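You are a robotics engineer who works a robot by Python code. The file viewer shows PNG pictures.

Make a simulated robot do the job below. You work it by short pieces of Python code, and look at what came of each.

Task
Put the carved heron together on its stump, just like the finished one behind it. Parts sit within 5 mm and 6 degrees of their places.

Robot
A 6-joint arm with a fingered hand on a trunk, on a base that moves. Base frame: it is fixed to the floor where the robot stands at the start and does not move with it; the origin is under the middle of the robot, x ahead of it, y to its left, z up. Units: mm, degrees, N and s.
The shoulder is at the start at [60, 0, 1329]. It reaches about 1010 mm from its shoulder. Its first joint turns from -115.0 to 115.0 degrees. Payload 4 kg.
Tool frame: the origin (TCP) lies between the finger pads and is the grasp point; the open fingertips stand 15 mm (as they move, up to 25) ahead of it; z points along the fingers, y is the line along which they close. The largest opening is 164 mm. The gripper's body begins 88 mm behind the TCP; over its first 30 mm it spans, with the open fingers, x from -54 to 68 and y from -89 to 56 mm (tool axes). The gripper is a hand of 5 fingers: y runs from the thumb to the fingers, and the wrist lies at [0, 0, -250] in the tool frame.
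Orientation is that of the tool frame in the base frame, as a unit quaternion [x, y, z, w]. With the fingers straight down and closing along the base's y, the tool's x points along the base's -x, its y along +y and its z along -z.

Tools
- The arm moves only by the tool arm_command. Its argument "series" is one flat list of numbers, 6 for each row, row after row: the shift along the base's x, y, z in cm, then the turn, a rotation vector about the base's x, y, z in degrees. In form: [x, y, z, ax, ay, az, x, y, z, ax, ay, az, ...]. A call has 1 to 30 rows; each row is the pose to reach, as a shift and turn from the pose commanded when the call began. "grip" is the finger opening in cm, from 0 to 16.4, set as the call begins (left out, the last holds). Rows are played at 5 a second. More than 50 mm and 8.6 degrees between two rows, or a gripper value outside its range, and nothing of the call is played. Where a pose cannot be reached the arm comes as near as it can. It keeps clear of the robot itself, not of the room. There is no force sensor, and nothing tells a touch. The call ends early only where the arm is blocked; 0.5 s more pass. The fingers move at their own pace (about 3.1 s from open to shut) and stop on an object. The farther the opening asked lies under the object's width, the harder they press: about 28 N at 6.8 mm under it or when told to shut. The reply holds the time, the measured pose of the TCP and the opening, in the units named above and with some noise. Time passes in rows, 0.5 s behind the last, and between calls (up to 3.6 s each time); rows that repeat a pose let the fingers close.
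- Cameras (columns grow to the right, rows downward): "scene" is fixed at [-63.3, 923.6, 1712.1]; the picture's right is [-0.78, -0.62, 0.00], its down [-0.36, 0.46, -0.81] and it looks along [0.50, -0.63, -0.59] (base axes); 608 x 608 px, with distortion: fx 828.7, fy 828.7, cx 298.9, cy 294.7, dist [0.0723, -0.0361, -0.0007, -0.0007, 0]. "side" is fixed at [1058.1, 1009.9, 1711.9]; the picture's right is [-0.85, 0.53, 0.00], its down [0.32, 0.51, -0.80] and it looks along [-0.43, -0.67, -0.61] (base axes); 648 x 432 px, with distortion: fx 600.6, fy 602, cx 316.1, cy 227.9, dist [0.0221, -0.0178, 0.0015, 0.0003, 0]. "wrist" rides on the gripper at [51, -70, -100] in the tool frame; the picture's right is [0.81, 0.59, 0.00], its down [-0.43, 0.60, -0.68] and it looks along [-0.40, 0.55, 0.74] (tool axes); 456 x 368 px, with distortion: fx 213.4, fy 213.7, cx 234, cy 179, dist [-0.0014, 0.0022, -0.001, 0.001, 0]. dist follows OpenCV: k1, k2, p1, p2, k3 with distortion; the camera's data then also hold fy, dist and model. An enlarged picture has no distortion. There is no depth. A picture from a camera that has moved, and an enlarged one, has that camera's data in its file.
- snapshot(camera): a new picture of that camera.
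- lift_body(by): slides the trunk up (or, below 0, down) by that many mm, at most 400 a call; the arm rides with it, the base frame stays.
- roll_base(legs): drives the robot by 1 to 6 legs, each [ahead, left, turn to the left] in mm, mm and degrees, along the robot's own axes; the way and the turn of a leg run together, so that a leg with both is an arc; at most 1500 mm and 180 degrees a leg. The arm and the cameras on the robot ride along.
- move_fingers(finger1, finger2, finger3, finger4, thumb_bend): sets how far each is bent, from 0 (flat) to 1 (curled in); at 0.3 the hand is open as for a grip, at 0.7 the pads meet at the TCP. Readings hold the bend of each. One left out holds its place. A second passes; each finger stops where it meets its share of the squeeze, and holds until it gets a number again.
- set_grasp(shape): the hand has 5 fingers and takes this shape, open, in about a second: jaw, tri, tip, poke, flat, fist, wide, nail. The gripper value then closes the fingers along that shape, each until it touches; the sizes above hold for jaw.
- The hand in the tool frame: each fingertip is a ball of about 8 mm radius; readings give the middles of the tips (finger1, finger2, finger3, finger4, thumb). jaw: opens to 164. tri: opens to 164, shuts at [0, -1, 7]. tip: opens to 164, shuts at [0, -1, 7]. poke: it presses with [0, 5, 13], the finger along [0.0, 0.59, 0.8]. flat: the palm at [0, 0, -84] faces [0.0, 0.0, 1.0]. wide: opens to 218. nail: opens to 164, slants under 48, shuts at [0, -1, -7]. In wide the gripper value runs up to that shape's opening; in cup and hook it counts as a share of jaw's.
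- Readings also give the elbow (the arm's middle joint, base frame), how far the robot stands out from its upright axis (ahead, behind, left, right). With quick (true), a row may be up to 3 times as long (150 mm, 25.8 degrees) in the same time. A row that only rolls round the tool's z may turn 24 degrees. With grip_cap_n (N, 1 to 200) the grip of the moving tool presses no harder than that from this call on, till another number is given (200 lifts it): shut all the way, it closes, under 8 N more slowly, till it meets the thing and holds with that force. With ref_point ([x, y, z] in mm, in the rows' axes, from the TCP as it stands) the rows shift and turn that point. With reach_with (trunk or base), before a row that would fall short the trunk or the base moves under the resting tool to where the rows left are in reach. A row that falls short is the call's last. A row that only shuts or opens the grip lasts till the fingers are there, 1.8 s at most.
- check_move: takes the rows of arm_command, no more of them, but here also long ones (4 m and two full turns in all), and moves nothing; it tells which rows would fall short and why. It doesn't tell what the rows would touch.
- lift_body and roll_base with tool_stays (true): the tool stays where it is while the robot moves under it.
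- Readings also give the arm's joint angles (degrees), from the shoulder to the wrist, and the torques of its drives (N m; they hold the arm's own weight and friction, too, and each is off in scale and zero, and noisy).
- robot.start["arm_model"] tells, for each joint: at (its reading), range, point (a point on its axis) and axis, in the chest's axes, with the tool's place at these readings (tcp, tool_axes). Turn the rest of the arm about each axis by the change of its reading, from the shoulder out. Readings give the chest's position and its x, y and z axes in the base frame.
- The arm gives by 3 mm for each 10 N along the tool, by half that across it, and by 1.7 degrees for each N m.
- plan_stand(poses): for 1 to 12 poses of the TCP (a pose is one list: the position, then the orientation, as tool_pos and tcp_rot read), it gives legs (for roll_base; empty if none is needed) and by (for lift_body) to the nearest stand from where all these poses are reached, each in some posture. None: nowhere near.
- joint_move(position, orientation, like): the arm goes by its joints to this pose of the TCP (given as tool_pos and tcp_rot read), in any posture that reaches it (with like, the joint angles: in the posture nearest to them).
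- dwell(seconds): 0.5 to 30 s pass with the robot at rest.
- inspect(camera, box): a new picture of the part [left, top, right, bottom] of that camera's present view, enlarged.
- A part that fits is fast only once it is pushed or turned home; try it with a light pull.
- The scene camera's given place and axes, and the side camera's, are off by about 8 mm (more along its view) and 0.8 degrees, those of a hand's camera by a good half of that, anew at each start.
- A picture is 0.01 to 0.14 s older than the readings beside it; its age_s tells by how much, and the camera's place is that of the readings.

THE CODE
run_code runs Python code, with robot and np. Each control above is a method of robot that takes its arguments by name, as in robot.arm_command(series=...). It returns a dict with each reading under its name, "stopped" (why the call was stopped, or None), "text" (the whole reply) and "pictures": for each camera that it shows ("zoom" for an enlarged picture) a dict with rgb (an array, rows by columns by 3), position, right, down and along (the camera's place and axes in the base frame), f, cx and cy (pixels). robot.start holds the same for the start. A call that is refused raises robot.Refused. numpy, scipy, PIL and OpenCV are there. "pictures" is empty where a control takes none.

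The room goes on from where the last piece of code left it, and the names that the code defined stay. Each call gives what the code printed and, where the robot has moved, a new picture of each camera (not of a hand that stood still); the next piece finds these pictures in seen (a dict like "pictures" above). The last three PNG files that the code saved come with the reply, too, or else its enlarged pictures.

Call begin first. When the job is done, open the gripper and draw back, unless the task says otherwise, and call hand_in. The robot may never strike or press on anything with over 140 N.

Request:
begin()

```text
The code runs in /workdir/runs/start0.
clock: 0.0
tool_pos: [421.7, -267.5, 1143.8]
tcp_rot: [0.0, 1.0, 0.0, 0.0]
gripper_width: 164.0
shape: jaw
bend: [0.3, 0.3, 0.3, 0.3, 0.3]
fingertips: [[84.9, -27.7, 7.4], [52.6, 72.6, 7.3], [-53.7, 71.9, 6.9], [-85.4, -28.0, 6.7], [-0.3, -90.0, 7.6]]
joint angles: [36.6, 16.5, 0.0, 119.1, 0.0, 44.4, -126.5]
joint torques: [-0.52, -18.8, -1.26, -11.64, 0.21, -0.12, 0.01]
elbow: [170.7, -82.0, 1656.2]
trunk travel left (down, up): [-857.0, 133.0]
robot x, y, heading: [1.9, -2.1, -0.2]
stands out: [518.0, 308.0, 308.0, 366.0]
chest position: [2.0, -0.3, 1328.2]
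chest axes: [[1.0, 0.0, -0.0009], [0.0, 1.0, 0.0001], [0.0009, -0.0001, 1.0]]
at 0 s; pictures: scene, wrist, side
```

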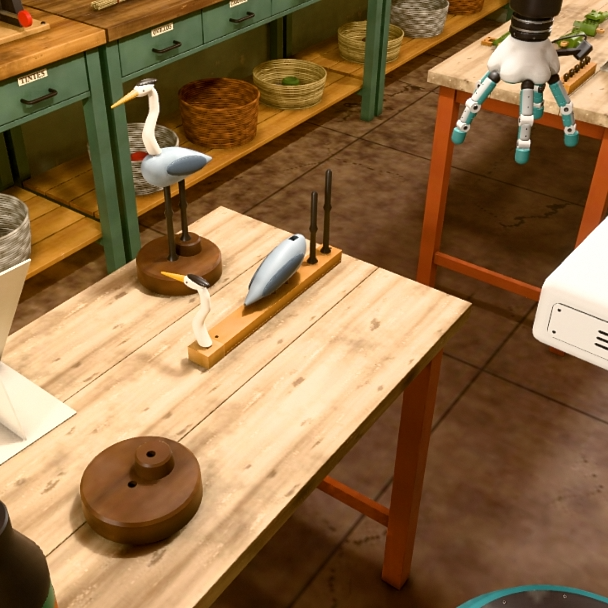

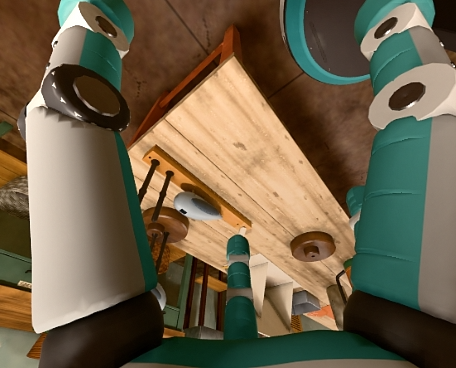

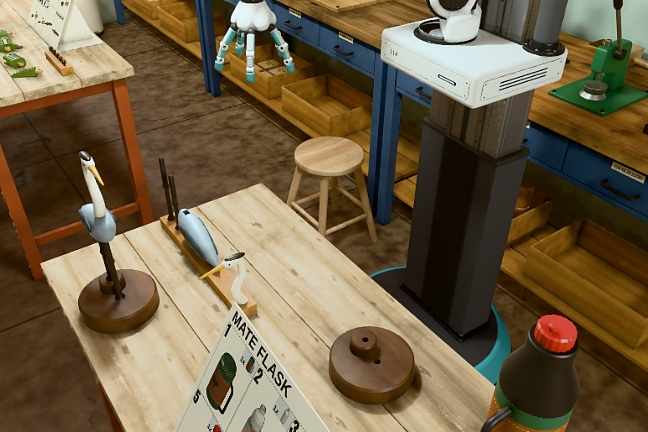

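```python
print(robot.start.keys())
print(robot.start["arm_model"])
from PIL import Image
import cv2
def save(p,name):
    Image.fromarray(p['rgb'] if isinstance(p,dict) else p).save(name)
Z={}
Z['sc_model']=robot.inspect(camera='scene',box=[80,70,310,300])['pictures']['zoom']
Z['sc_rack']=robot.inspect(camera='scene',box=[150,160,360,370])['pictures']['zoom']
Z['sc_stump']=robot.inspect(camera='scene',box=[70,420,210,560])['pictures']['zoom']
for k,v in Z.items(): print(k,{a:b for a,b in v.items() if a!='rgb'},v['rgb'].shape)
```

```text
dict_keys(['stopped', 'text', 'clock', 'tool_pos', 'tcp_rot', 'gripper_width', 'shape', 'bend', 'fingertips', 'joint angles', 'joint torques', 'elbow', 'trunk travel left (down, up)', 'robot x, y, heading', 'stands out', 'chest position', 'chest axes', 'pictures', 'arm_model'])
{'at': [36.56, 16.52, 0.0, 119.07, -0.03, 44.41, -126.53], 'range': [[-112.0, 112.0], [-18.0, 155.0], [0.0, 0.0], [2.0, 147.0], [-164.0, 164.0], [-81.0, 81.0], [-172.0, 172.0]], 'point': [[58.9, 0.1, -99.6], [58.8, 0.1, 0.4], [82.9, -17.8, 101.9], [169.1, -81.9, 327.6], [264.2, -152.4, 262.5], [418.9, -267.0, 66.3], [418.9, -267.0, -3.7]], 'axis': [[0.0009, -0.0001, -1.0], [0.5957, 0.8032, 0.0005], [0.0, 0.0, 0.0], [0.5957, 0.8032, 0.0005], [0.5627, -0.4169, -0.7138], [0.5954, 0.8034, 0.0002], [0.0007, -0.0003, -1.0]], 'slides': [False, False, False, False, False, False, False], 'tcp': [419.1, -267.1, -183.7], 'tool_axes': [[-1.0, 0.0001, -0.0007], [0.0001, 1.0, -0.0003], [0.0007, -0.0003, -1.0]]}
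sc_model {'position': array([ -63.3,  923.6, 1712.1]), 'right': array([-0.783, -0.622,  0.   ]), 'down': array([-0.3642,  0.4585, -0.8106]), 'along': array([ 0.5042, -0.6347, -0.5855]), 'f': 2201.9, 'cx': 578.5, 'cy': 593.7, 'age_s': 0.117} (608, 608, 3)
sc_rack {'position': array([ -63.3,  923.6, 1712.1]), 'right': array([-0.783, -0.622,  0.   ]), 'down': array([-0.3642,  0.4585, -0.8106]), 'along': array([ 0.5042, -0.6347, -0.5855]), 'f': 2403.0, 'cx': 430.6, 'cy': 389.6, 'age_s': 0.117} (608, 608, 3)
sc_stump {'position': array([ -63.3,  923.6, 1712.1]), 'right': array([-0.783, -0.622,  0.   ]), 'down': array([-0.3642,  0.4585, -0.8106]), 'along': array([ 0.5042, -0.6347, -0.5855]), 'f': 3622.3, 'cx': 993.3, 'cy': -543.9, 'age_s': 0.117} (608, 608, 3)
at 0 s; pictures: 002_zoom.png, 003_zoom.png, 004_zoom.png
```

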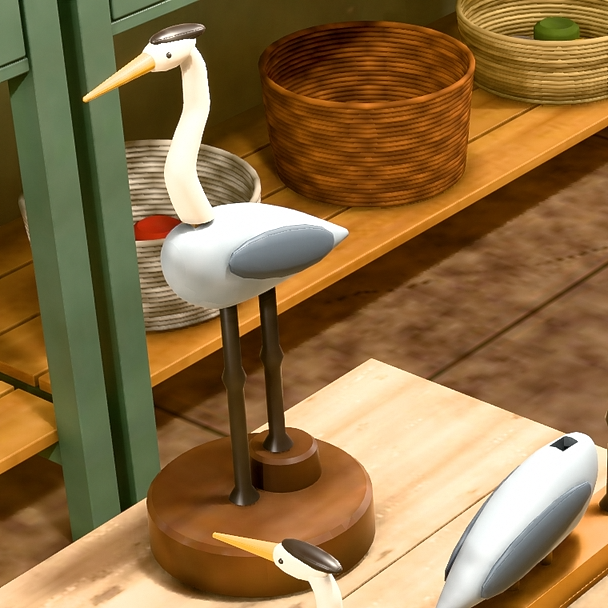

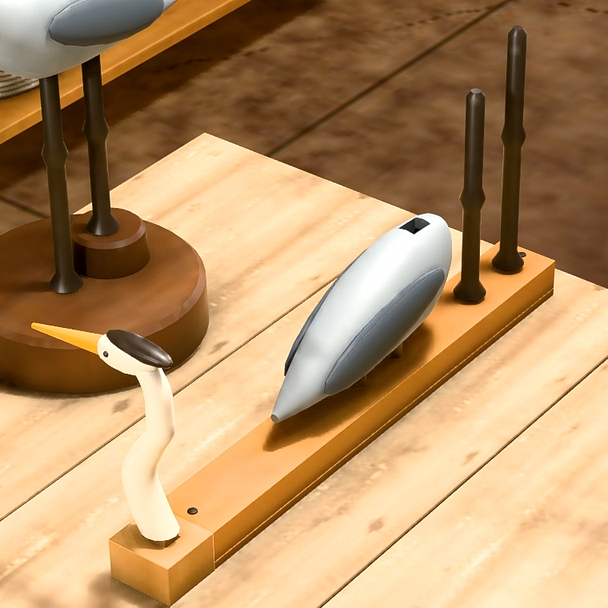

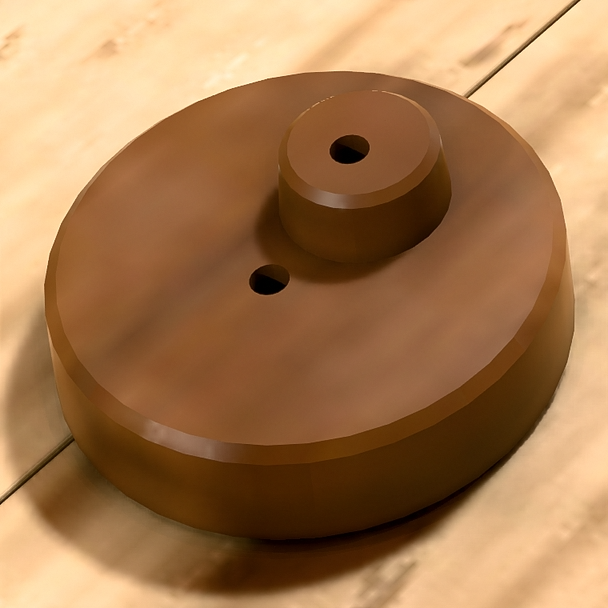

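```python
Z['sd_model']=robot.inspect(camera='side',box=[30,140,230,340])['pictures']['zoom']
Z['sd_rack']=robot.inspect(camera='side',box=[125,150,295,325])['pictures']['zoom']
Z['sd_stump']=robot.inspect(camera='side',box=[320,310,425,415])['pictures']['zoom']
for k,v in Z.items(): print(k,{a:b for a,b in v.items() if a!='rgb'},v['rgb'].shape)
print({k:{a:b for a,b in v.items() if a!='rgb'} for k,v in robot.start['pictures'].items()})
```

```text
sc_model {'position': array([ -63.3,  923.6, 1712.1]), 'right': array([-0.783, -0.622,  0.   ]), 'down': array([-0.3642,  0.4585, -0.8106]), 'along': array([ 0.5042, -0.6347, -0.5855]), 'f': 2201.9, 'cx': 578.5, 'cy': 593.7, 'age_s': 0.117} (608, 608, 3)
sc_rack {'position': array([ -63.3,  923.6, 1712.1]), 'right': array([-0.783, -0.622,  0.   ]), 'down': array([-0.3642,  0.4585, -0.8106]), 'along': array([ 0.5042, -0.6347, -0.5855]), 'f': 2403.0, 'cx': 430.6, 'cy': 389.6, 'age_s': 0.117} (608, 608, 3)
sc_stump {'position': array([ -63.3,  923.6, 1712.1]), 'right': array([-0.783, -0.622,  0.   ]), 'down': array([-0.3642,  0.4585, -0.8106]), 'along': array([ 0.5042, -0.6347, -0.5855]), 'f': 3622.3, 'cx': 993.3, 'cy': -543.9, 'age_s': 0.117} (608, 608, 3)
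sd_model {'position': array([1058.1, 1009.9, 1711.9]), 'right': array([-0.8453,  0.5342,  0.    ]), 'down': array([ 0.3233,  0.5116, -0.7961]), 'along': array([-0.4253, -0.673 , -0.6052]), 'f': 1315.0, 'cx': 730.2, 'cy': 191.9, 'age_s': 0.133} (436, 648, 3)
sd_rack {'position': array([1058.1, 1009.9, 1711.9]), 'right': array([-0.8453,  0.5342,  0.    ]), 'down': array([ 0.3233,  0.5116, -0.7961]), 'along': array([-0.4253, -0.673 , -0.6052]), 'f': 1501.4, 'cx': 588.7, 'cy': 194.2, 'age_s': 0.133} (436, 648, 3)
sd_stump {'position': array([1058.1, 1009.9, 1711.9]), 'right': array([-0.8453,  0.5342,  0.    ]), 'down': array([ 0.3233,  0.5116, -0.7961]), 'along': array([-0.4253, -0.673 , -0.6052]), 'f': 2512.0, 'cx': 88.4, 'cy': -342.0, 'age_s': 0.133} (436, 648, 3)
{'scene': {'position': array([ -63.3,  923.6, 1712.1]), 'right': array([-0.783, -0.622,  0.   ]), 'down': array([-0.3642,  0.4585, -0.8106]), 'along': array([ 0.5042, -0.6347, -0.5855]), 'f': 828.7, 'cx': 298.9, 'cy': 294.7, 'fy': 828.7, 'dist': array([ 0.0723, -0.0361, -0.0007, -0.0007,  0.    ]), 'model': 'radial', 'age_s': 0.117}, 'wrist': {'position': array([ 371.1, -336.3, 1242.5]), 'right': array([-0.8092,  0.5875,  0.0011]), 'down': array([0.4328, 0.5951, 0.6771]), 'along': array([ 0.3972,  0.5485, -0.7358]), 'f': 213.4, 'cx': 234.0, 'cy': 179.0, 'fy': 213.7, 'dist': array([-0.0014,  0.0022, -0.001 ,  0.001 ,  0.    ]), 'model': 'radial', 'age_s': 0.134}, 'side': {'position': array([1058.1, 1009.9, 1711.9]), 'right': array([-0.8453,  0.5342,  0.    ]), 'down': array([ 0.3233,  0.5116, -0.7961]), 'along': array([-0.4253, -0.673 , -0.6052]), 'f': 600.6, 'cx': 316.1, 'cy': 227.9, 'fy': 602.0, 'dist': array([ 0.0221, -0.0178,  0.0015,  0.0003,  0.    ]), 'model': 'radial', 'age_s': 0.133}}
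at 0 s; pictures: 005_zoom.png, 006_zoom.png, 007_zoom.png
```

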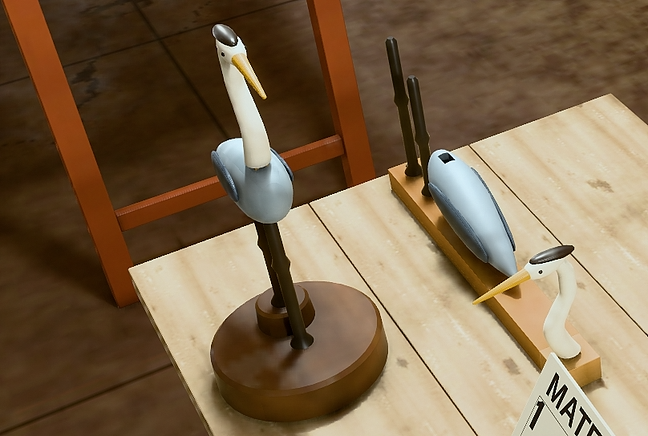

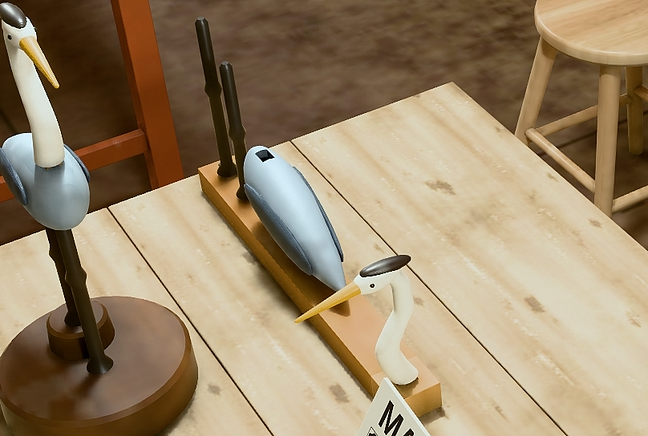

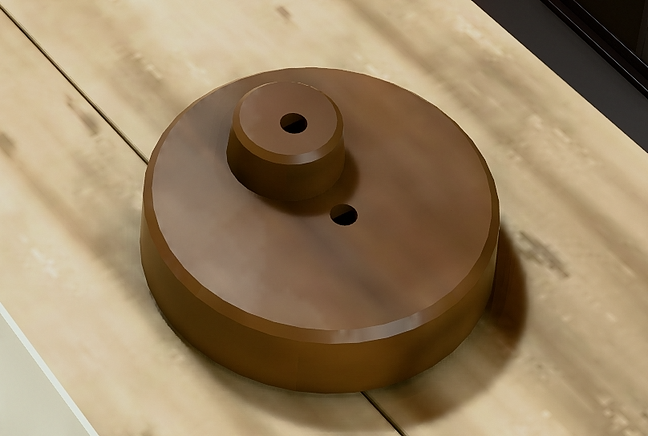

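```python
from scipy.spatial.transform import Rotation as Rot
np.set_printoptions(precision=2,suppress=True,linewidth=150)
def ray(p,uv):
    u,v=uv
    if 'dist' in p and p['dist'] is not None:
        K=np.array([[p['f'],0,p['cx']],[0,p.get('fy',p['f']),p['cy']],[0,0,1.]])
        x,y=cv2.undistortPoints(np.array([[[u,v]]],float),K,np.array(p['dist'],float))[0,0]
    else:
        x=(u-p['cx'])/p['f'];y=(v-p['cy'])/p['f']
    d=x*np.array(p['right'])+y*np.array(p['down'])+np.array(p['along'])
    return np.array(p['position'],float),d/np.linalg.norm(d)
def tri(*obs):
    A=np.zeros((3,3));b=np.zeros(3);R=[ray(p,uv) for p,uv in obs]
    for o,d in R:
        M=np.eye(3)-np.outer(d,d);A+=M;b+=M@o
    X=np.linalg.solve(A,b)
    return X,np.array([np.linalg.norm(np.cross(X-o,d)) for o,d in R])
def proj(p,X):
    X=np.atleast_2d(X)-p['position']
    c=np.stack([X@p['right'],X@p['down'],X@p['along']],1)
    if 'dist' in p:
        K=np.array([[p['f'],0,p['cx']],[0,p.get('fy',p['f']),p['cy']],[0,0,1.]])
        return cv2.projectPoints(c,np.zeros(3),np.zeros(3),K,np.array(p['dist'],float))[0][:,0]
    return np.stack([c[:,0]/c[:,2]*p['f']+p['cx'],c[:,1]/c[:,2]*p['f']+p['cy']],1)
def onz(p,uv,z):
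    o,d=ray(p,uv);return o+d*(z-o[2])/d[2]
P={
'holeHi':(('sc_stump',(349.5,149)),('sd_stump',(293.5,123))),
'holeLo':(('sc_stump',(269,279.5)),('sd_stump',(343.5,214.5))),
'longtop':(('sc_rack',(517,28)),('sd_rack',(201,19))),
'shorttop':(('sc_rack',(476,91)),('sd_rack',(226,63))),
'longfoot':(('sc_rack',(508,263)),('sd_rack',(226,171))),
'socket':(('sc_rack',(414,225)),('sd_rack',(265,154.5))),
'tail':(('sc_rack',(275,419)),('sd_rack',(343,292))),
'beak':(('sc_rack',(33,326)),('sd_rack',(296,321))),
'neckfoot':(('sc_rack',(159,535)),('sd_rack',(402,378))),
'tablecorner':(('sc_rack',(204,133)),('sd_model',(129,268))),
'm_beak':(('sc_model',(84,99)),('sd_model',(265,97))),
'm_footLo':(('sc_model',(244,497)),('sd_model',(302,342))),
'm_footHi':(('sc_model',(277,443)),('sd_model',(281,302))),
'm_neckfoot':(('sc_model',(198,219)),('sd_model',(257,163))),
}
for k,v in P.items(): print(k,*tri(*[(Z[a],uv) for a,uv in v]))
S=robot.start['pictures']
print('corner',*tri((S['scene'],(472,303)),(S['side'],(261,183)),))
print('corner',*tri((S['scene'],(472,303)),(S['side'],(261,183)),(S['wrist'],(234,55))))
```

```text
holeHi [581.37 428.62 883.69] [5.84 5.84]
holeLo [580.02 466.34 859.33] [6.54 6.54]
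longtop [ 728.84 -160.46 1021.65] [1.37 1.37]
shorttop [ 726.22 -115.94  997.73] [1.69 1.69]
longfoot [ 730.58 -160.33  850.45] [3.9 3.9]
socket [723.94 -52.62 934.09] [2.93 2.93]
tail [718.4   84.72 869.99] [4.35 4.35]
beak [797.84 193.57 959.65] [3.2 3.2]
neckfoot [715.23 187.8  850.53] [5.47 5.47]
tablecorner [1030.75 -186.53  830.03] [3.25 3.25]
m_beak [ 916.05  155.44 1192.57] [1.15 1.15]
m_footLo [921.1   58.55 867.76] [3.28 3.28]
m_footHi [924.51  20.54 891.11] [2.19 2.19]
m_neckfoot [ 921.17   74.09 1084.17] [0.21 0.21]
corner [ 449.03 -232.    814.75] [4.45 4.45]
corner [ 441.43 -251.16  801.06] [15.67  4.59 13.8 ]
at 0 s; pictures: none, as the robot has not moved
```

```python
R0=Rot.from_quat([0,1,0,0])
def Ry(yaw): return Rot.from_euler('z',yaw,degrees=True)*R0
class C: pass
st=C(); st.p=np.array(robot.start['tool_pos'],float); st.R=R0; st.last=robot.start
def show(r):
    R=Rot.from_quat(r['tcp_rot']); e=(R*st.R.inv()).as_rotvec(degrees=True)
    print('t',r['clock'],'stop',r['stopped'],'pos',np.array(r['tool_pos']),'cmd',st.p,'roterr',e,'w',r['gripper_width'],'J',np.array(r['joint angles']))
def rows_to(wps,step=40,astep=7):
    p0,R0_=st.p.copy(),st.R; rows=[]; p,R=p0,R0_
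    for (q,Q) in wps:
        q=np.array(q,float); rv=(Q*R.inv()).as_rotvec(degrees=True)
        n=max(1,int(np.ceil(max(np.linalg.norm(q-p)/step,np.linalg.norm(rv)/astep)-1e-9)))
        for i in range(1,n+1):
            rows.append((p+(q-p)*i/n,Rot.from_rotvec(rv*i/n,degrees=True)*R))
        p,R=q,Q
    return rows
def ser(rows):
    s=[]
    for q,Q in rows: s+=list((q-st.p)/10)+list((Q*st.R.inv()).as_rotvec(degrees=True))
    return [float(x) for x in s]
def move(p=None,R=None,step=40,astep=7,hold=0,wps=None,quiet=False,**kw):
    if wps is None: wps=[(st.p if p is None else p, st.R if R is None else R)]
    rows=rows_to(wps,step,astep); rows+= [rows[-1]]*hold
    while rows:
        ch,rows=rows[:22],rows[22:]
        r=robot.arm_command(series=ser(ch),**kw); kw.pop('grip',None)
        st.p,st.R=ch[-1][0].copy(),ch[-1][1]; st.last=r
        if r['stopped']:
            print('STOPPED',r['text']); break
    if not quiet: show(r)
    return r
def meas(n=4):
    ps=[];qs=[];ft=[];tq=[]
    for i in range(n):
        r=robot.dwell(seconds=0.5); ps.append(r['tool_pos']);qs.append(r['tcp_rot']);ft.append(r['fingertips']);tq.append(r['joint torques'])
    st.last=r
    return np.mean(ps,0),Rot.from_quat(qs).mean(),np.mean(ft,0),np.std(ps,0),np.mean(tq,0)
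m=meas(8); print(m[0],m[1].as_quat(),m[2],m[3])
st.p=m[0].copy()
r=move([560,180,1100]); print(r['text'])
m=meas(8); print(m[0],m[1].as_quat(),m[2],m[3])
```

```text
[ 421.4 -267.5 1144.1] [0. 1. 0. 0.] [[ 84.9 -27.7   7.4]
 [ 52.6  72.6   7.3]
 [-53.7  71.9   6.9]
 [-85.4 -28.    6.7]
 [ -0.3 -90.    7.6]] [0. 0. 0.]
t 7.5 stop None pos [ 560.5  182.7 1100.9] cmd [ 560.  180. 1100.] roterr [-0.11  0.    0.  ] w 164.0 J [-19.9  31.4   0.  103.6   0.   45.1 -70.2]
clock: 7.5
tool_pos: [560.5, 182.7, 1100.9]
tcp_rot: [0.0, 1.0, -0.001, 0.0]
gripper_width: 164.0
shape: jaw
bend: [0.3, 0.3, 0.3, 0.3, 0.3]
fingertips: [[84.9, -27.7, 7.4], [52.6, 72.6, 7.3], [-53.7, 71.9, 6.9], [-85.4, -28.0, 6.7], [-0.3, -90.0, 7.6]]
joint angles: [-19.9, 31.4, 0.0, 103.6, 0.0, 45.1, -70.2]
joint torques: [-0.3, -24.87, -0.54, -10.55, 0.19, -0.16, -0.02]
elbow: [268.6, 73.4, 1611.6]
joints allow a turn about the tool's z of: [240.0, -100.0]
trunk travel left (down, up): [-857.0, 133.0]
robot x, y, heading: [1.9, -2.1, -0.2]
stands out: [657.0, 308.0, 308.0, 308.0]
chest position: [1.8, 2.0, 1328.1]
chest axes: [[1.0, 0.0, -0.0015], [0.0, 1.0, -0.0015], [0.0015, 0.0015, 1.0]]
[ 560.5  182.6 1100.9] [ 0. -1.  0.  0.] [[ 84.9 -27.7   7.4]
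 [ 52.6  72.6   7.3]
 [-53.7  71.9   6.9]
 [-85.4 -28.    6.7]
 [ -0.3 -90.    7.6]] [0. 0. 0.]
at 12 s; pictures: scene, wrist, side
```

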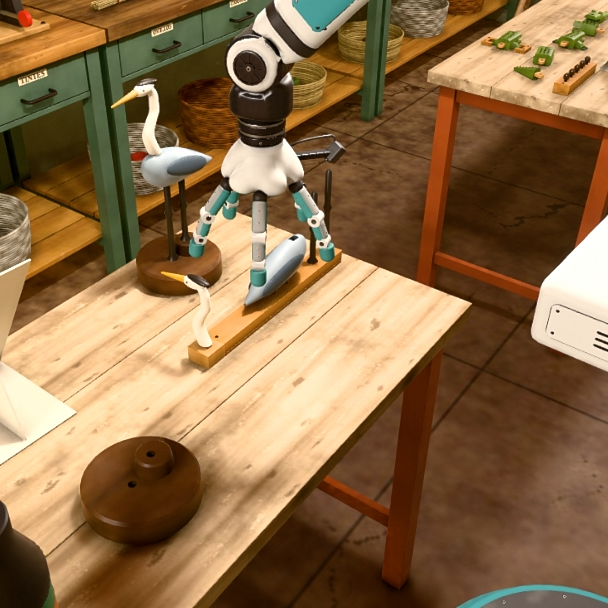

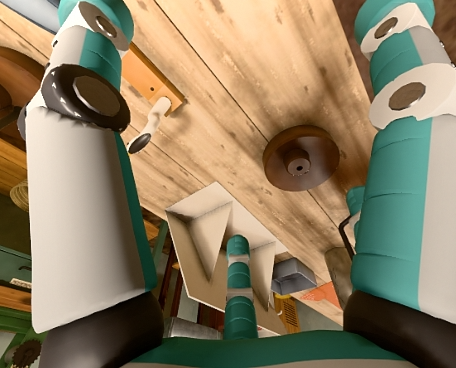

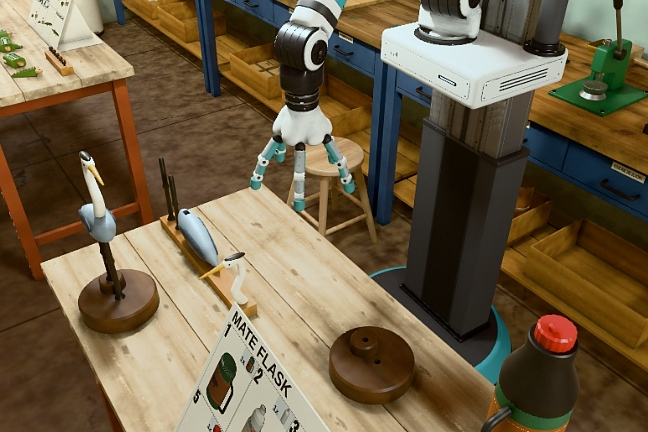

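```python
def zoom(cam,X,half=50):
    """enlarged picture around the world point X; half in pixels of the plain view"""
    p=robot.start['pictures'][cam] if cam!='wrist' else None
    if cam=='wrist':
        p=robot.snapshot(camera='wrist')['pictures']['wrist']
    u,v=proj(p,np.array(X,float))[0]
    H,W=p['rgb'].shape[:2]; hx=half*W/H; hy=half
    u=min(max(u,hx),W-hx); v=min(max(v,hy),H-hy)
    return robot.inspect(camera=cam,box=[int(round(u-hx)),int(round(v-hy)),int(round(u+hx)),int(round(v+hy))])['pictures']['zoom']
for shp in ['tri','tip','jaw']:
    r=robot.set_grasp(shape=shp); print(shp,r['gripper_width'],r['fingertips'],r['bend'])
    for g in [8,5.5,3,1.2]:
        r=move(grip=g,quiet=True); print(' ',g,r['gripper_width'],r['fingertips'],r['bend'])
    if shp=='tri':
        a=zoom('scene',st.p+[0,0,40],80); b=zoom('side',st.p+[0,0,40],60); c=robot.snapshot(camera='wrist')['pictures']['wrist']
save(a,'a.png');save(b,'b.png');save(c,'c.png')
```

```text
tri 164.0 [[110.9, -36.0, -9.7], [52.6, 72.6, 7.3], [-53.7, 71.9, 6.9], [-112.1, -36.3, -9.9], [-0.3, -90.0, 7.6]] [0.0, 0.3, 0.3, 0.0, 0.21]
  8 79.8 [[113.5, -36.5, -10.7], [28.4, 38.8, 5.7], [-28.7, 38.7, 6.6], [-113.0, -36.3, -10.9], [-1.2, -49.5, 7.5]] [0.0, 0.51, 0.51, 0.0, 0.51]
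  5.5 53.6 [[110.6, -36.1, -9.1], [20.7, 28.1, 5.9], [-19.6, 27.1, 6.0], [-112.1, -36.7, -9.1], [0.1, -34.4, 5.8]] [0.0, 0.57, 0.57, 0.0, 0.57]
  3 29.7 [[111.6, -36.4, -11.0], [14.2, 19.0, 7.1], [-14.3, 19.1, 6.8], [-113.2, -35.9, -10.7], [0.1, -23.6, 7.3]] [0.0, 0.62, 0.62, 0.0, 0.62]
  1.2 11.9 [[113.3, -37.4, -11.4], [7.6, 11.2, 6.5], [-8.2, 11.1, 6.3], [-108.9, -35.3, -6.0], [0.0, -13.9, 6.8]] [0.0, 0.67, 0.68, 0.08, 0.67]
tip 153.2 [[113.3, -37.4, -11.4], [51.3, 70.2, 7.9], [-51.4, 69.4, 7.8], [-107.5, -34.3, -7.4], [0.0, -87.9, 6.0]] [0.0, 0.31, 0.31, 0.09, 0.33]
  8 80.3 [[113.0, -36.2, -10.7], [28.1, 39.0, 7.2], [-28.0, 39.4, 7.0], [-107.5, -34.3, -7.4], [0.1, -49.1, 6.3]] [0.0, 0.51, 0.5, 0.09, 0.5]
  5.5 54.1 [[112.5, -36.8, -11.0], [19.2, 26.1, 6.1], [-18.8, 25.8, 6.3], [-107.5, -34.3, -7.4], [0.1, -34.0, 4.4]] [0.0, 0.58, 0.58, 0.09, 0.57]
  3 30.2 [[109.9, -36.1, -8.1], [12.3, 16.3, 4.2], [-11.4, 15.5, 4.5], [-109.4, -34.3, -8.2], [-0.1, -20.1, 5.3]] [0.03, 0.65, 0.65, 0.06, 0.63]
  1.2 10.2 [[112.9, -37.0, -10.1], [7.6, 9.7, 5.7], [-7.8, 10.2, 6.3], [-112.6, -37.2, -11.2], [-0.6, -12.2, 5.6]] [0.0, 0.68, 0.68, 0.0, 0.67]
jaw 158.9 [[81.8, -27.7, 10.0], [52.9, 71.3, 8.3], [-52.0, 71.8, 8.6], [-86.7, -28.2, 5.7], [0.4, -89.1, 7.9]] [0.3, 0.31, 0.31, 0.3, 0.31]
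  8 79.8 [[45.6, -15.7, 7.3], [28.1, 38.2, 7.0], [-27.8, 38.3, 7.3], [-45.2, -15.3, 5.9], [-0.1, -47.5, 6.7]] [0.51, 0.51, 0.51, 0.51, 0.5]
  5.5 53.9 [[33.2, -12.0, 6.6], [21.5, 28.8, 7.7], [-21.9, 28.8, 7.1], [-33.5, -10.4, 7.3], [0.2, -35.3, 6.7]] [0.57, 0.57, 0.56, 0.57, 0.57]
  3 29.3 [[15.4, -5.2, 2.5], [9.1, 12.3, 2.9], [-9.3, 11.7, 2.5], [-15.4, -5.2, 3.2], [0.2, -17.8, 3.9]] [0.68, 0.68, 0.68, 0.68, 0.63]
  1.2 11.8 [[14.0, -4.9, 6.4], [8.8, 11.8, 6.9], [-7.8, 10.9, 6.9], [-14.2, -5.1, 7.4], [0.1, -14.3, 7.1]] [0.67, 0.67, 0.67, 0.67, 0.67]
at 33 s; pictures: scene, wrist, side, a.png, b.png, c.png
```

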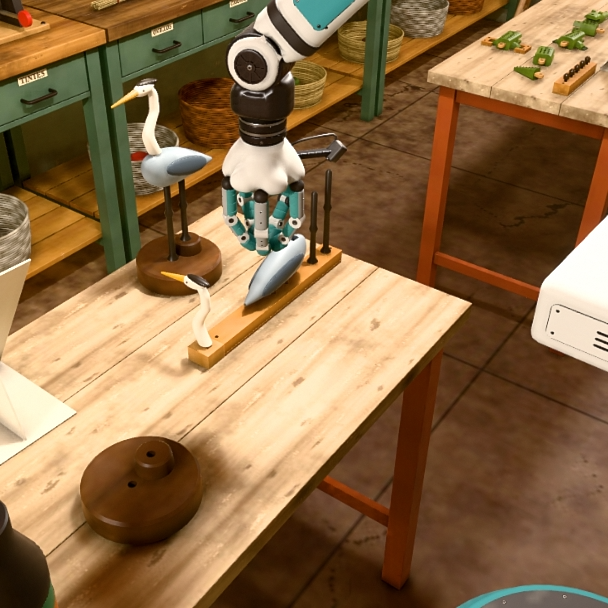

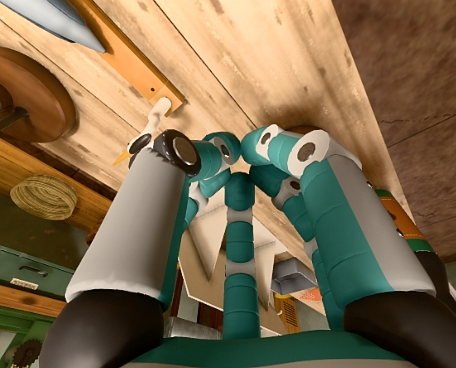

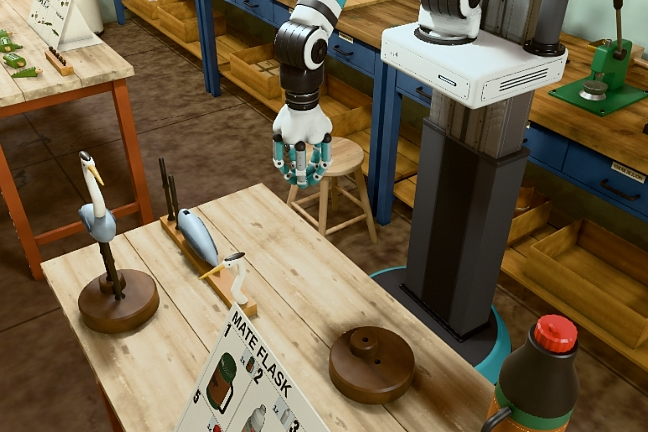

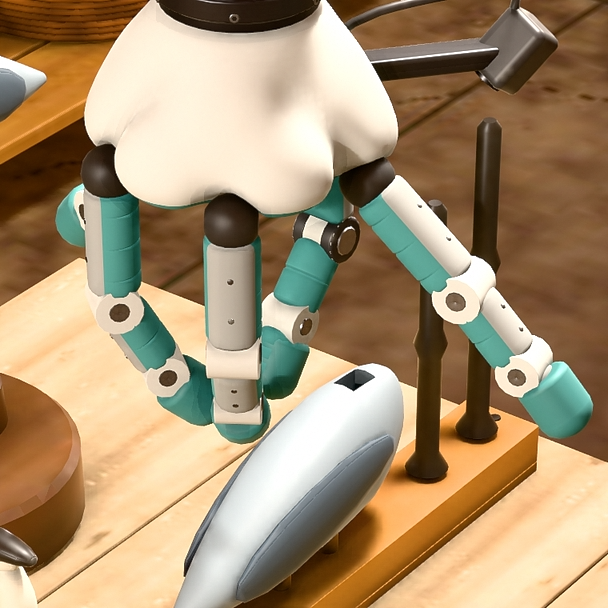

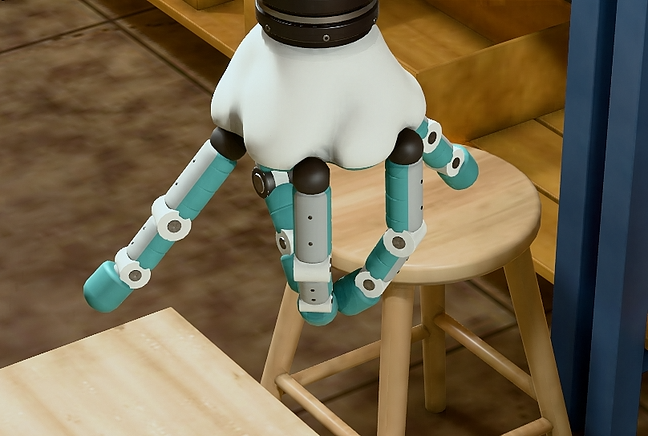

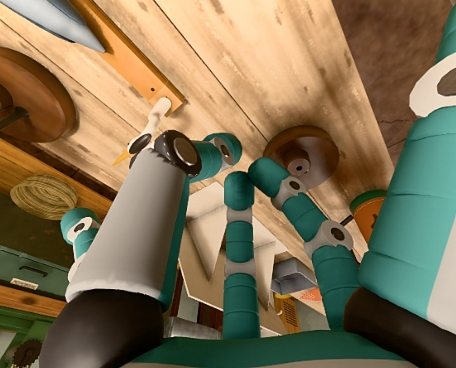

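```python
r=move(grip=12,hold=8)
r=robot.dwell(seconds=1); print(r['fingertips'],r['tool_pos'],r['tcp_rot'])
a=zoom('scene',st.p+[0,0,30],62); b=zoom('side',st.p+[0,0,30],40)
save(a,'a.png');save(b,'b.png')
```

```text
t 37.2 stop None pos [ 559.8  180.7 1100.3] cmd [ 560.  180. 1100.] roterr [-0.11  0.    0.  ] w 118.8 J [-19.8  31.1   0.  103.8   0.   45.1 -70.2]
[[65.0, -21.2, 7.8], [39.3, 55.2, 6.7], [-40.1, 55.2, 5.4], [-65.5, -21.9, 7.0], [0.2, -68.2, 6.8]] [559.8, 180.7, 1100.3] [0.0, 1.0, -0.001, 0.0]
at 38 s; pictures: scene, wrist, side, a.png, b.png
```

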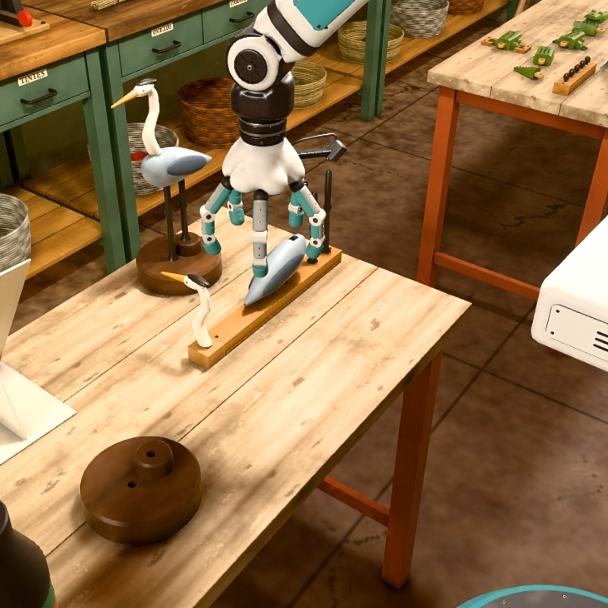

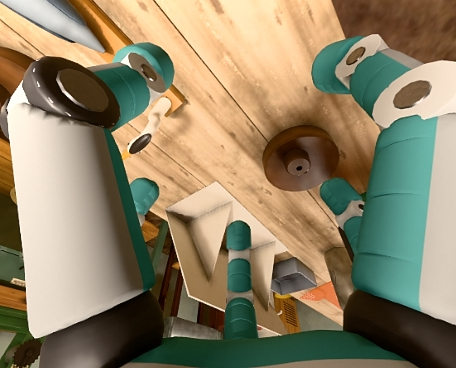

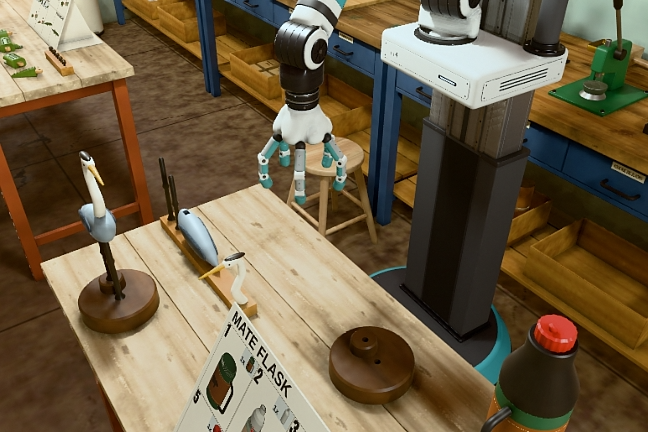

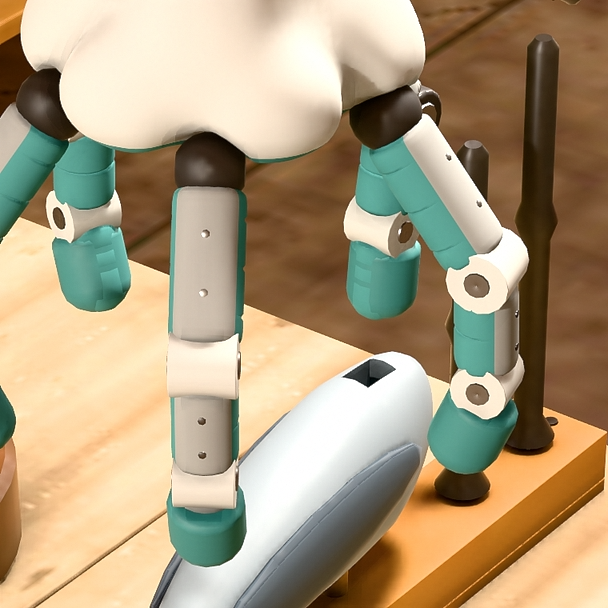

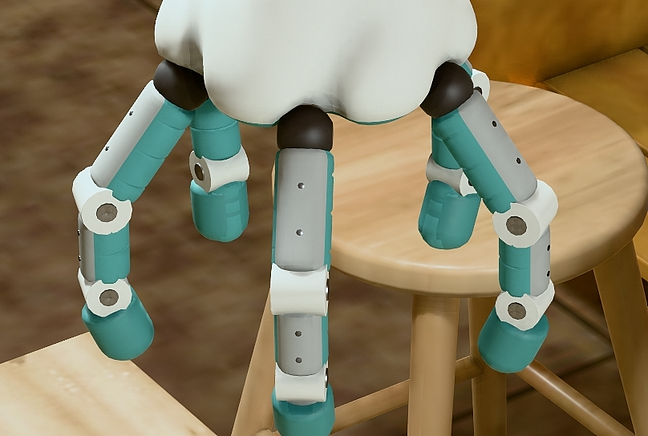

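```python
from scipy.optimize import least_squares
AZ={1:-18,2:54,3:126,4:198,5:270}
def disc(f,r,z,s,w=9):
    a=np.radians(AZ[f]); return np.array([r*np.cos(a)-s*w*np.sin(a), r*np.sin(a)+s*w*np.cos(a), z])
NOM={c:robot.start['pictures'][c] for c in ['scene','side']}
CAL={'scene':np.zeros(6),'side':np.zeros(6)}
def camname(p):
    for c in NOM:
        if np.allclose(p['position'],NOM[c]['position'],atol=.2): return c
    return None
def fix(p,cal=None):
    c=camname(p)
    if c is None: return p
    x=(CAL if cal is None else cal)[c]; Q=Rot.from_rotvec(x[3:],degrees=True)
    q=dict(p); q['position']=np.array(p['position'])+x[:3]
    for k in ['right','down','along']: q[k]=Q.apply(p[k])
    return q
def pose(r): return np.array(r['tool_pos']),Rot.from_quat(r['tcp_rot'])
def zoom(cam,X,half=50):
    p=fix(NOM[cam]) if cam!='wrist' else robot.snapshot(camera='wrist')['pictures']['wrist']
    u,v=proj(p,np.array(X,float))[0]
    H,W=p['rgb'].shape[:2]; hx=half*W/H; hy=half
    u=min(max(u,hx),W-hx); v=min(max(v,hy),H-hy)
    return robot.inspect(camera=cam,box=[int(round(u-hx)),int(round(v-hy)),int(round(u+hx)),int(round(v+hy))])['pictures']['zoom']
p_,R_=pose(r)
obs=[(a,1,0,(477,286)),(a,1,1,(477,393)),(a,4,1,(58,217)),(b,2,0,(517,226)),(b,2,1,(517,311)),(b,4,0,(106,212)),(b,4,1,(108,298))]
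def facing(p,p_,R_,f):
    aa=np.radians(AZ[f]); t=R_.apply([-np.sin(aa),np.cos(aa),0]); d=p['position']-p_; d/=np.linalg.norm(d); return t@d
def res(x):
    cal={'scene':np.r_[0,0,0,x[0:3]],'side':np.r_[0,0,0,x[3:6]]}; out=[]
    for p,f,j,uv in obs:
        s=np.sign(facing(p,p_,R_,f)); X=p_+R_.apply(disc(f,x[6+2*j],x[7+2*j],s))
        out+=list(proj(fix(p,cal),X)[0]-uv)
    return np.r_[out,x[:6]*2,(x[9]+10)*3]
so=least_squares(res,np.r_[np.zeros(6),78,-35,75,-9]); print(so.x,so.fun)
CAL['scene'][3:]=so.x[:3]; CAL['side'][3:]=so.x[3:6]; G0=so.x[6:]
D=[]
def grab():
    r=robot.dwell(seconds=1.0)
    d=dict(r=r,scene=zoom('scene',st.p+[0,0,20],66),side=zoom('side',st.p+[0,0,20],42),wrist=robot.inspect(camera='wrist',box=[114,0,342,184])['pictures']['zoom'],cmd=st.p.copy())
    D.append(d); show(r)
grab()
for p,yaw in [([560,180,930],0),([560,-100,930],-20),([620,-110,1130],-72),([720,100,1080],-144),([600,420,1150],-72),([580,430,960],0),([600,400,1050],72)]:
    if st.p[2]<1000 and p[2]>1000: move([st.p[0],st.p[1],1050],quiet=True)
    move(p,Ry(yaw),quiet=True,hold=3); grab()
def sheet(ps,n,w):
    ims=[cv2.resize(p['rgb'] if isinstance(p,dict) else p,(w,int(w*(p['rgb'] if isinstance(p,dict) else p).shape[0]/(p['rgb'] if isinstance(p,dict) else p).shape[1])),interpolation=cv2.INTER_AREA) for p in ps]
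    h=max(i.shape[0] for i in ims); ims=[np.pad(i,((0,h-i.shape[0]),(0,0),(0,0))) for i in ims]
    while len(ims)%n: ims.append(np.zeros_like(ims[0]))
    return np.vstack([np.hstack(ims[i:i+n]) for i in range(0,len(ims),n)])
save(sheet([d['scene'] for d in D],4,300),'a.png');save(sheet([d['side'] for d in D],4,300),'b.png');save(sheet([d['wrist'] for d in D],4,300),'c.png')
```

```text
[  0.09   0.8   -0.92   0.19  -0.17  -0.18  75.8  -43.83  76.75 -10.01] [-0.82 -0.01 -0.04 -0.13  0.91  0.17  0.34 -0.25  0.54  0.44 -0.68  0.3  -0.18 -0.46  0.19  1.59 -1.85  0.39 -0.34 -0.37 -0.04]
t 39.2 stop None pos [ 559.8  180.7 1100.3] cmd [ 560.  180. 1100.] roterr [-0.11  0.    0.  ] w 118.8 J [-19.8  31.1   0.  103.8   0.   45.1 -70.2]
t 42.0 stop None pos [557.2 181.2 930.5] cmd [560. 180. 930.] roterr [-0.11  0.    0.  ] w 118.9 J [-20.   51.4   0.   99.9   0.1  28.7 -70.1]
t 45.6 stop None pos [556.  -98.5 931.3] cmd [ 560. -100.  930.] roterr [-0.05  0.36  0.19] w 118.9 J [ 11.2  49.4   0.  104.6  -0.4  26.1 -81.1]
t 49.9 stop None pos [ 618.2 -109.5 1129.7] cmd [ 620. -110. 1130.] roterr [ 0.19 -0.13 -0.18] w 118.9 J [ 11.3  33.2   0.   95.3   0.2  51.4 -29.3]
t 54.6 stop None pos [ 719.    99.3 1080.4] cmd [ 720.  100. 1080.] roterr [0.11 0.04 0.  ] w 118.9 J [-8.4 51.7  0.  70.7  0.1 57.5 62.4]
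t 58.4 stop None pos [ 600.   420.9 1150.2] cmd [ 600.  420. 1150.] roterr [-0.16 -0.03 -0.18] w 118.9 J [-37.9  49.5   0.   64.   -0.1  66.3  20. ]
t 62.3 stop None pos [578.4 430.1 959.5] cmd [580. 430. 960.] roterr [-0.34  0.34  0.11] w 118.9 J [-39.6  65.4   0.   64.5   0.2  50.3 -50.5]
t 67.4 stop None pos [ 599.   401.1 1049.3] cmd [ 600.  400. 1050.] roterr [0.03 0.16 0.02] w 118.9 J [ -36.5   55.3    0.    69.     0.1   55.8 -125.5]
at 67 s; pictures: scene, wrist, side, a.png, b.png, c.png
```

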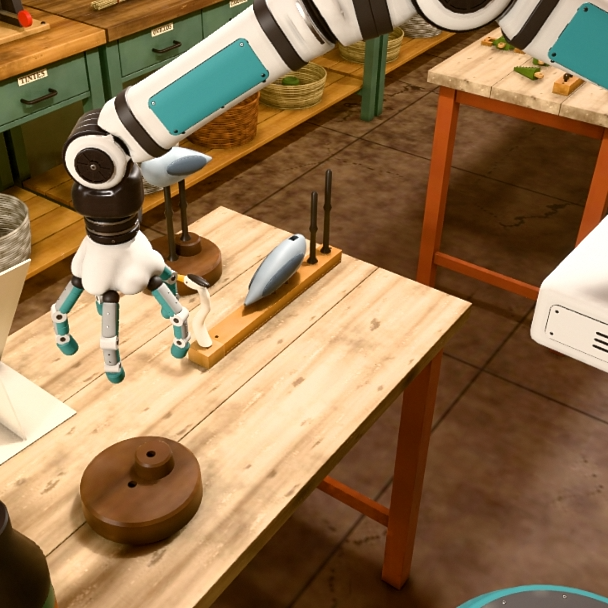

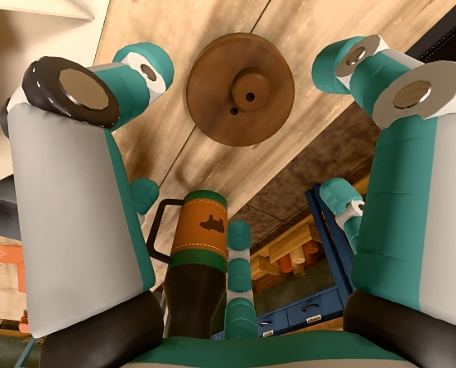

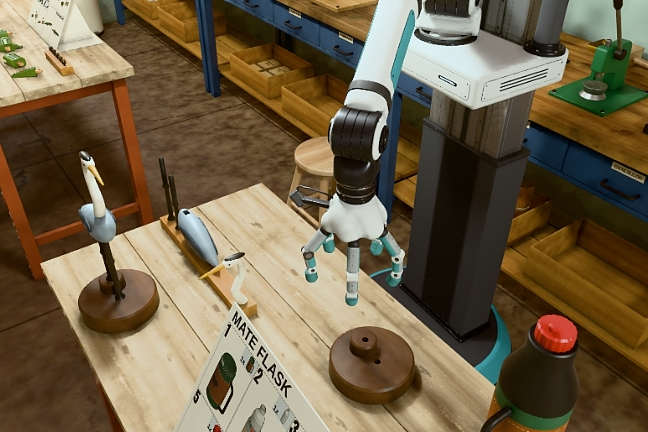

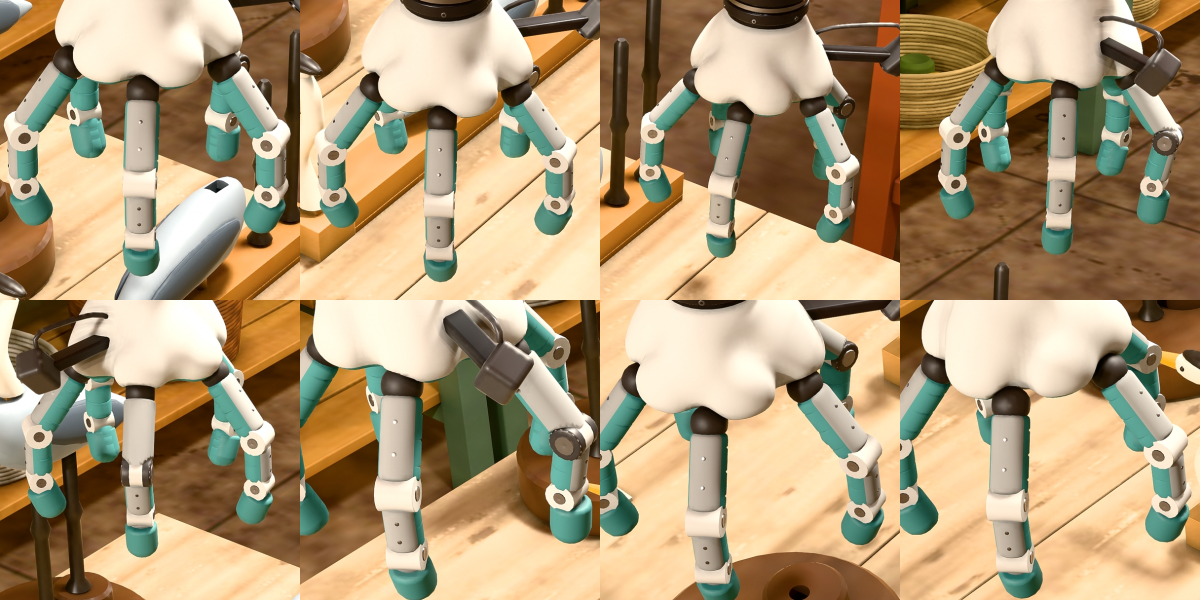

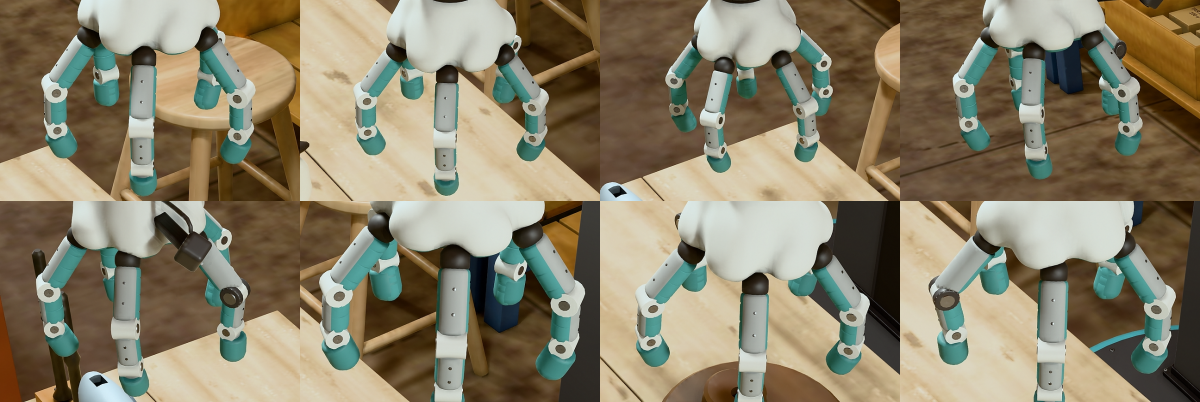

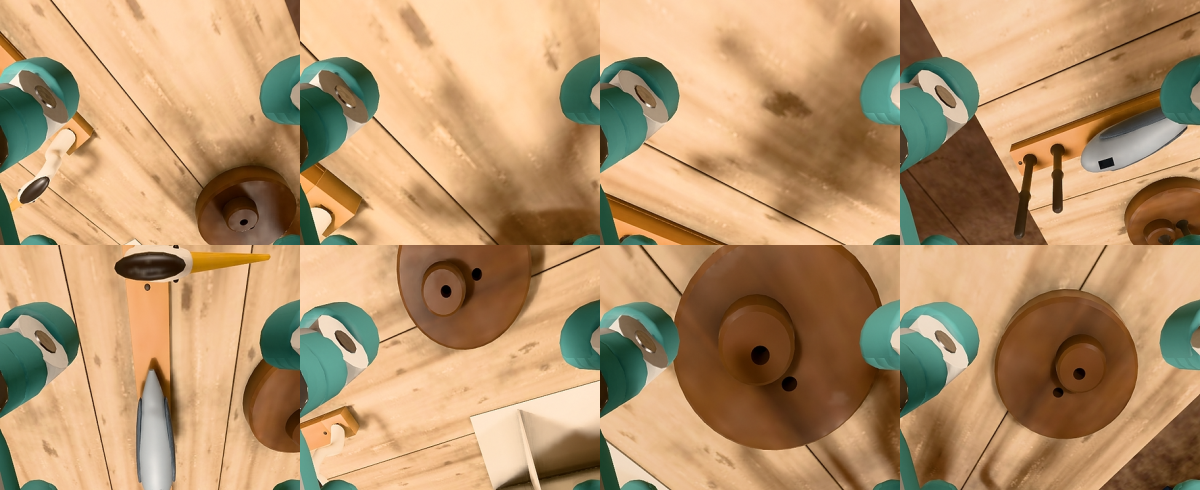

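```python
def find_disc(p,uv,rad,search=22):
    g=cv2.GaussianBlur(p['rgb'][:,:,0].astype(np.float32),(0,0),0.8)
    u,v=uv; H,W=g.shape; s=int(search+rad*1.5)
    x0,y0=max(0,int(u)-s),max(0,int(v)-s); x1,y1=min(W,int(u)+s),min(H,int(v)+s)
    if x1-x0<10 or y1-y0<10: return None
    sub=g[y0:y1,x0:x1]; best=None
    hi=np.percentile(sub,93)
    for fr in [0.72,0.8,0.65]:
        n,lab,stt,cen=cv2.connectedComponentsWithStats((sub<hi*fr).astype(np.uint8),connectivity=4)
        for i in range(1,n):
            x,y,w,h,A=stt[i]
            if x==0 or y==0 or x+w==sub.shape[1] or y+h==sub.shape[0]: continue
            cs,_=cv2.findContours((lab==i).astype(np.uint8),cv2.RETR_EXTERNAL,cv2.CHAIN_APPROX_NONE)
            c=cs[0]
            if len(c)<12: continue
            (cx,cy),(d1,d2),an=cv2.fitEllipse(c); Ac=cv2.contourArea(c)
            if not(0.75<max(d1,d2)/2/rad<1.3) or Ac/(np.pi*d1*d2/4)<0.95 or Ac/(np.pi*d1*d2/4)>1.04: continue
            dist=np.hypot(cx+x0-u,cy+y0-v)
            if dist<search and (best is None or dist<best[2]): best=(cx+x0,cy+y0,dist)
        if best: break
    return best
GE={(f,j):np.array(G0[2*j:2*j+2]) for f in AZ for j in (0,1)}; WW=9
def detect(D,search):
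    O=[]
    for k,d in enumerate(D):
        p_,R_=pose(d['r'])
        for c in ['scene','side']:
            p=fix(d[c])
            for f in AZ:
                fa=facing(p,p_,R_,f)
                if abs(fa)<0.35: continue
                for j in (0,1):
                    if f==5 and j==0: continue
                    X=p_+R_.apply(disc(f,*GE[f,j],np.sign(fa),WW)); uv=proj(p,X)[0]
                    rad=(3.7 if j==0 else 3.4)*p['f']/((X-p['position'])@p['along'])
                    b_=find_disc(p,uv,rad,search)
                    if b_: O.append((k,c,f,j,np.sign(fa),np.array(b_[:2])))
    return O
def unpack(x):
    cal={'scene':x[:6],'side':x[6:12]}; ge={(f,j):x[12+4*(f-1)+2*j:14+4*(f-1)+2*j] for f in AZ for j in (0,1)}
    return cal,ge,x[32],x[33:].reshape(-1,6)
def res(x,O,full=True):
    cal,ge,w,dp=unpack(x); out=[]
    for k,c,f,j,s,uv in O:
        p_,R_=pose(D[k]['r']); p_=p_+dp[k,:3]; R_=Rot.from_rotvec(dp[k,3:],degrees=True)*R_
        p=fix(D[k][c],cal); X=p_+R_.apply(disc(f,*ge[f,j],s,w))
        out+=list((proj(p,X)[0]-uv)*((X-p['position'])@p['along'])/p['f']/0.15)
    if not full: return np.array(out)*0.15
    for c in cal: out+=list(cal[c][:3]/8)+list(cal[c][3:]/0.8)
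    for j in (0,1):
        mm=np.mean([ge[f,j] for f in range(1,5)],0)
        for f in AZ: out+=list((ge[f,j]-mm)/1.0)
    out.append((np.mean([ge[f,1][1] for f in range(1,5)])+10)/3)
    out+=list((dp[:,:3]/0.4).ravel())+list((dp[:,3:]/0.1).ravel())
    return np.array(out)
x=np.r_[CAL['scene'],CAL['side'],np.tile(G0,5),9,np.zeros(6*len(D))]
for it,se in enumerate([25,12]):
    O=detect(D,se); so=least_squares(res,x,args=(O,),loss='soft_l1'); x=so.x
    CAL,GE,WW,dp=unpack(x); e=res(x,O,False).reshape(-1,2)
    print(len(O),CAL,WW,'rms',e.std(),np.abs(e).max())
print(GE); print(dp); print([(k,c,sum(1 for o in O if o[0]==k and o[1]==c)) for k in range(len(D)) for c in NOM])
for k,v in P.items(): print(k,*tri(*[(fix(Z[a]),uv) for a,uv in v]))
```

```text
62 {'scene': array([ -1.43,  -7.52, -16.29,  -0.67,   0.64,  -0.39]), 'side': array([ 2.38,  3.16, -0.63,  0.07,  0.11, -0.12])} 8.643470655392445 rms 0.6332949731600883 6.099614656873367
64 {'scene': array([ -0.9 ,  -6.72, -14.93,  -0.64,   0.67,  -0.43]), 'side': array([ 2.76,  3.01,  0.26,  0.1 ,  0.09, -0.14])} 8.545414702273982 rms 0.08228616393182121 0.4027648684681266
{(1, 0): array([ 75.41, -45.  ]), (1, 1): array([ 76.53, -11.38]), (2, 0): array([ 75.18, -45.04]), (2, 1): array([ 76.28, -11.48]), (3, 0): array([ 75.76, -45.31]), (3, 1): array([ 76.62, -11.64]), (4, 0): array([ 75.61, -44.74]), (4, 1): array([ 76.59, -11.11]), (5, 0): array([ 75.49, -45.02]), (5, 1): array([ 70.51, -12.89])}
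[[-0.22  0.16  1.34  0.03  0.07  0.06]
 [ 0.65  1.03 -0.07 -0.    0.08  0.03]
 [ 0.59  0.11 -0.46 -0.08 -0.06 -0.09]
 [-0.07 -0.02  0.72  0.03  0.18 -0.01]
 [-0.05 -0.38  0.04 -0.02  0.18 -0.04]
 [-0.38 -0.77 -0.2   0.03 -0.03  0.07]
 [ 0.39  0.86 -0.99  0.   -0.04 -0.09]
 [-0.85 -0.64  0.19 -0.    0.01 -0.04]]
[(0, 'scene', 5), (0, 'side', 4), (1, 'scene', 4), (1, 'side', 4), (2, 'scene', 4), (2, 'side', 7), (3, 'scene', 4), (3, 'side', 4), (4, 'scene', 5), (4, 'side', 4), (5, 'scene', 2), (5, 'side', 5), (6, 'scene', 2), (6, 'side', 4), (7, 'scene', 3), (7, 'side', 3)]
holeHi [567.5  411.92 862.28] [0.06 0.06]
holeLo [566.17 450.04 837.25] [0.01 0.01]
longtop [ 718.29 -189.4  1002.27] [0.35 0.35]
shorttop [ 715.52 -144.34  977.61] [0.31 0.31]
longfoot [ 719.41 -192.11  826.39] [0.25 0.25]
socket [712.96 -80.7  912.1 ] [0.13 0.13]
tail [707.11  58.58 845.82] [0.47 0.47]
beak [788.54 168.56 935.26] [0.27 0.27]
neckfoot [703.83 163.49 825.45] [0.94 0.94]
tablecorner [1028.19 -227.63  798.21] [0.24 0.24]
m_beak [ 910.58  129.17 1171.73] [0.2 0.2]
m_footLo [915.25  26.54 838.31] [0.05 0.05]
m_footHi [918.76 -12.04 862.58] [0.74 0.74]
m_neckfoot [ 915.67   45.02 1060.95] [0.25 0.25]
at 67 s; pictures: none, as the robot has not moved
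```

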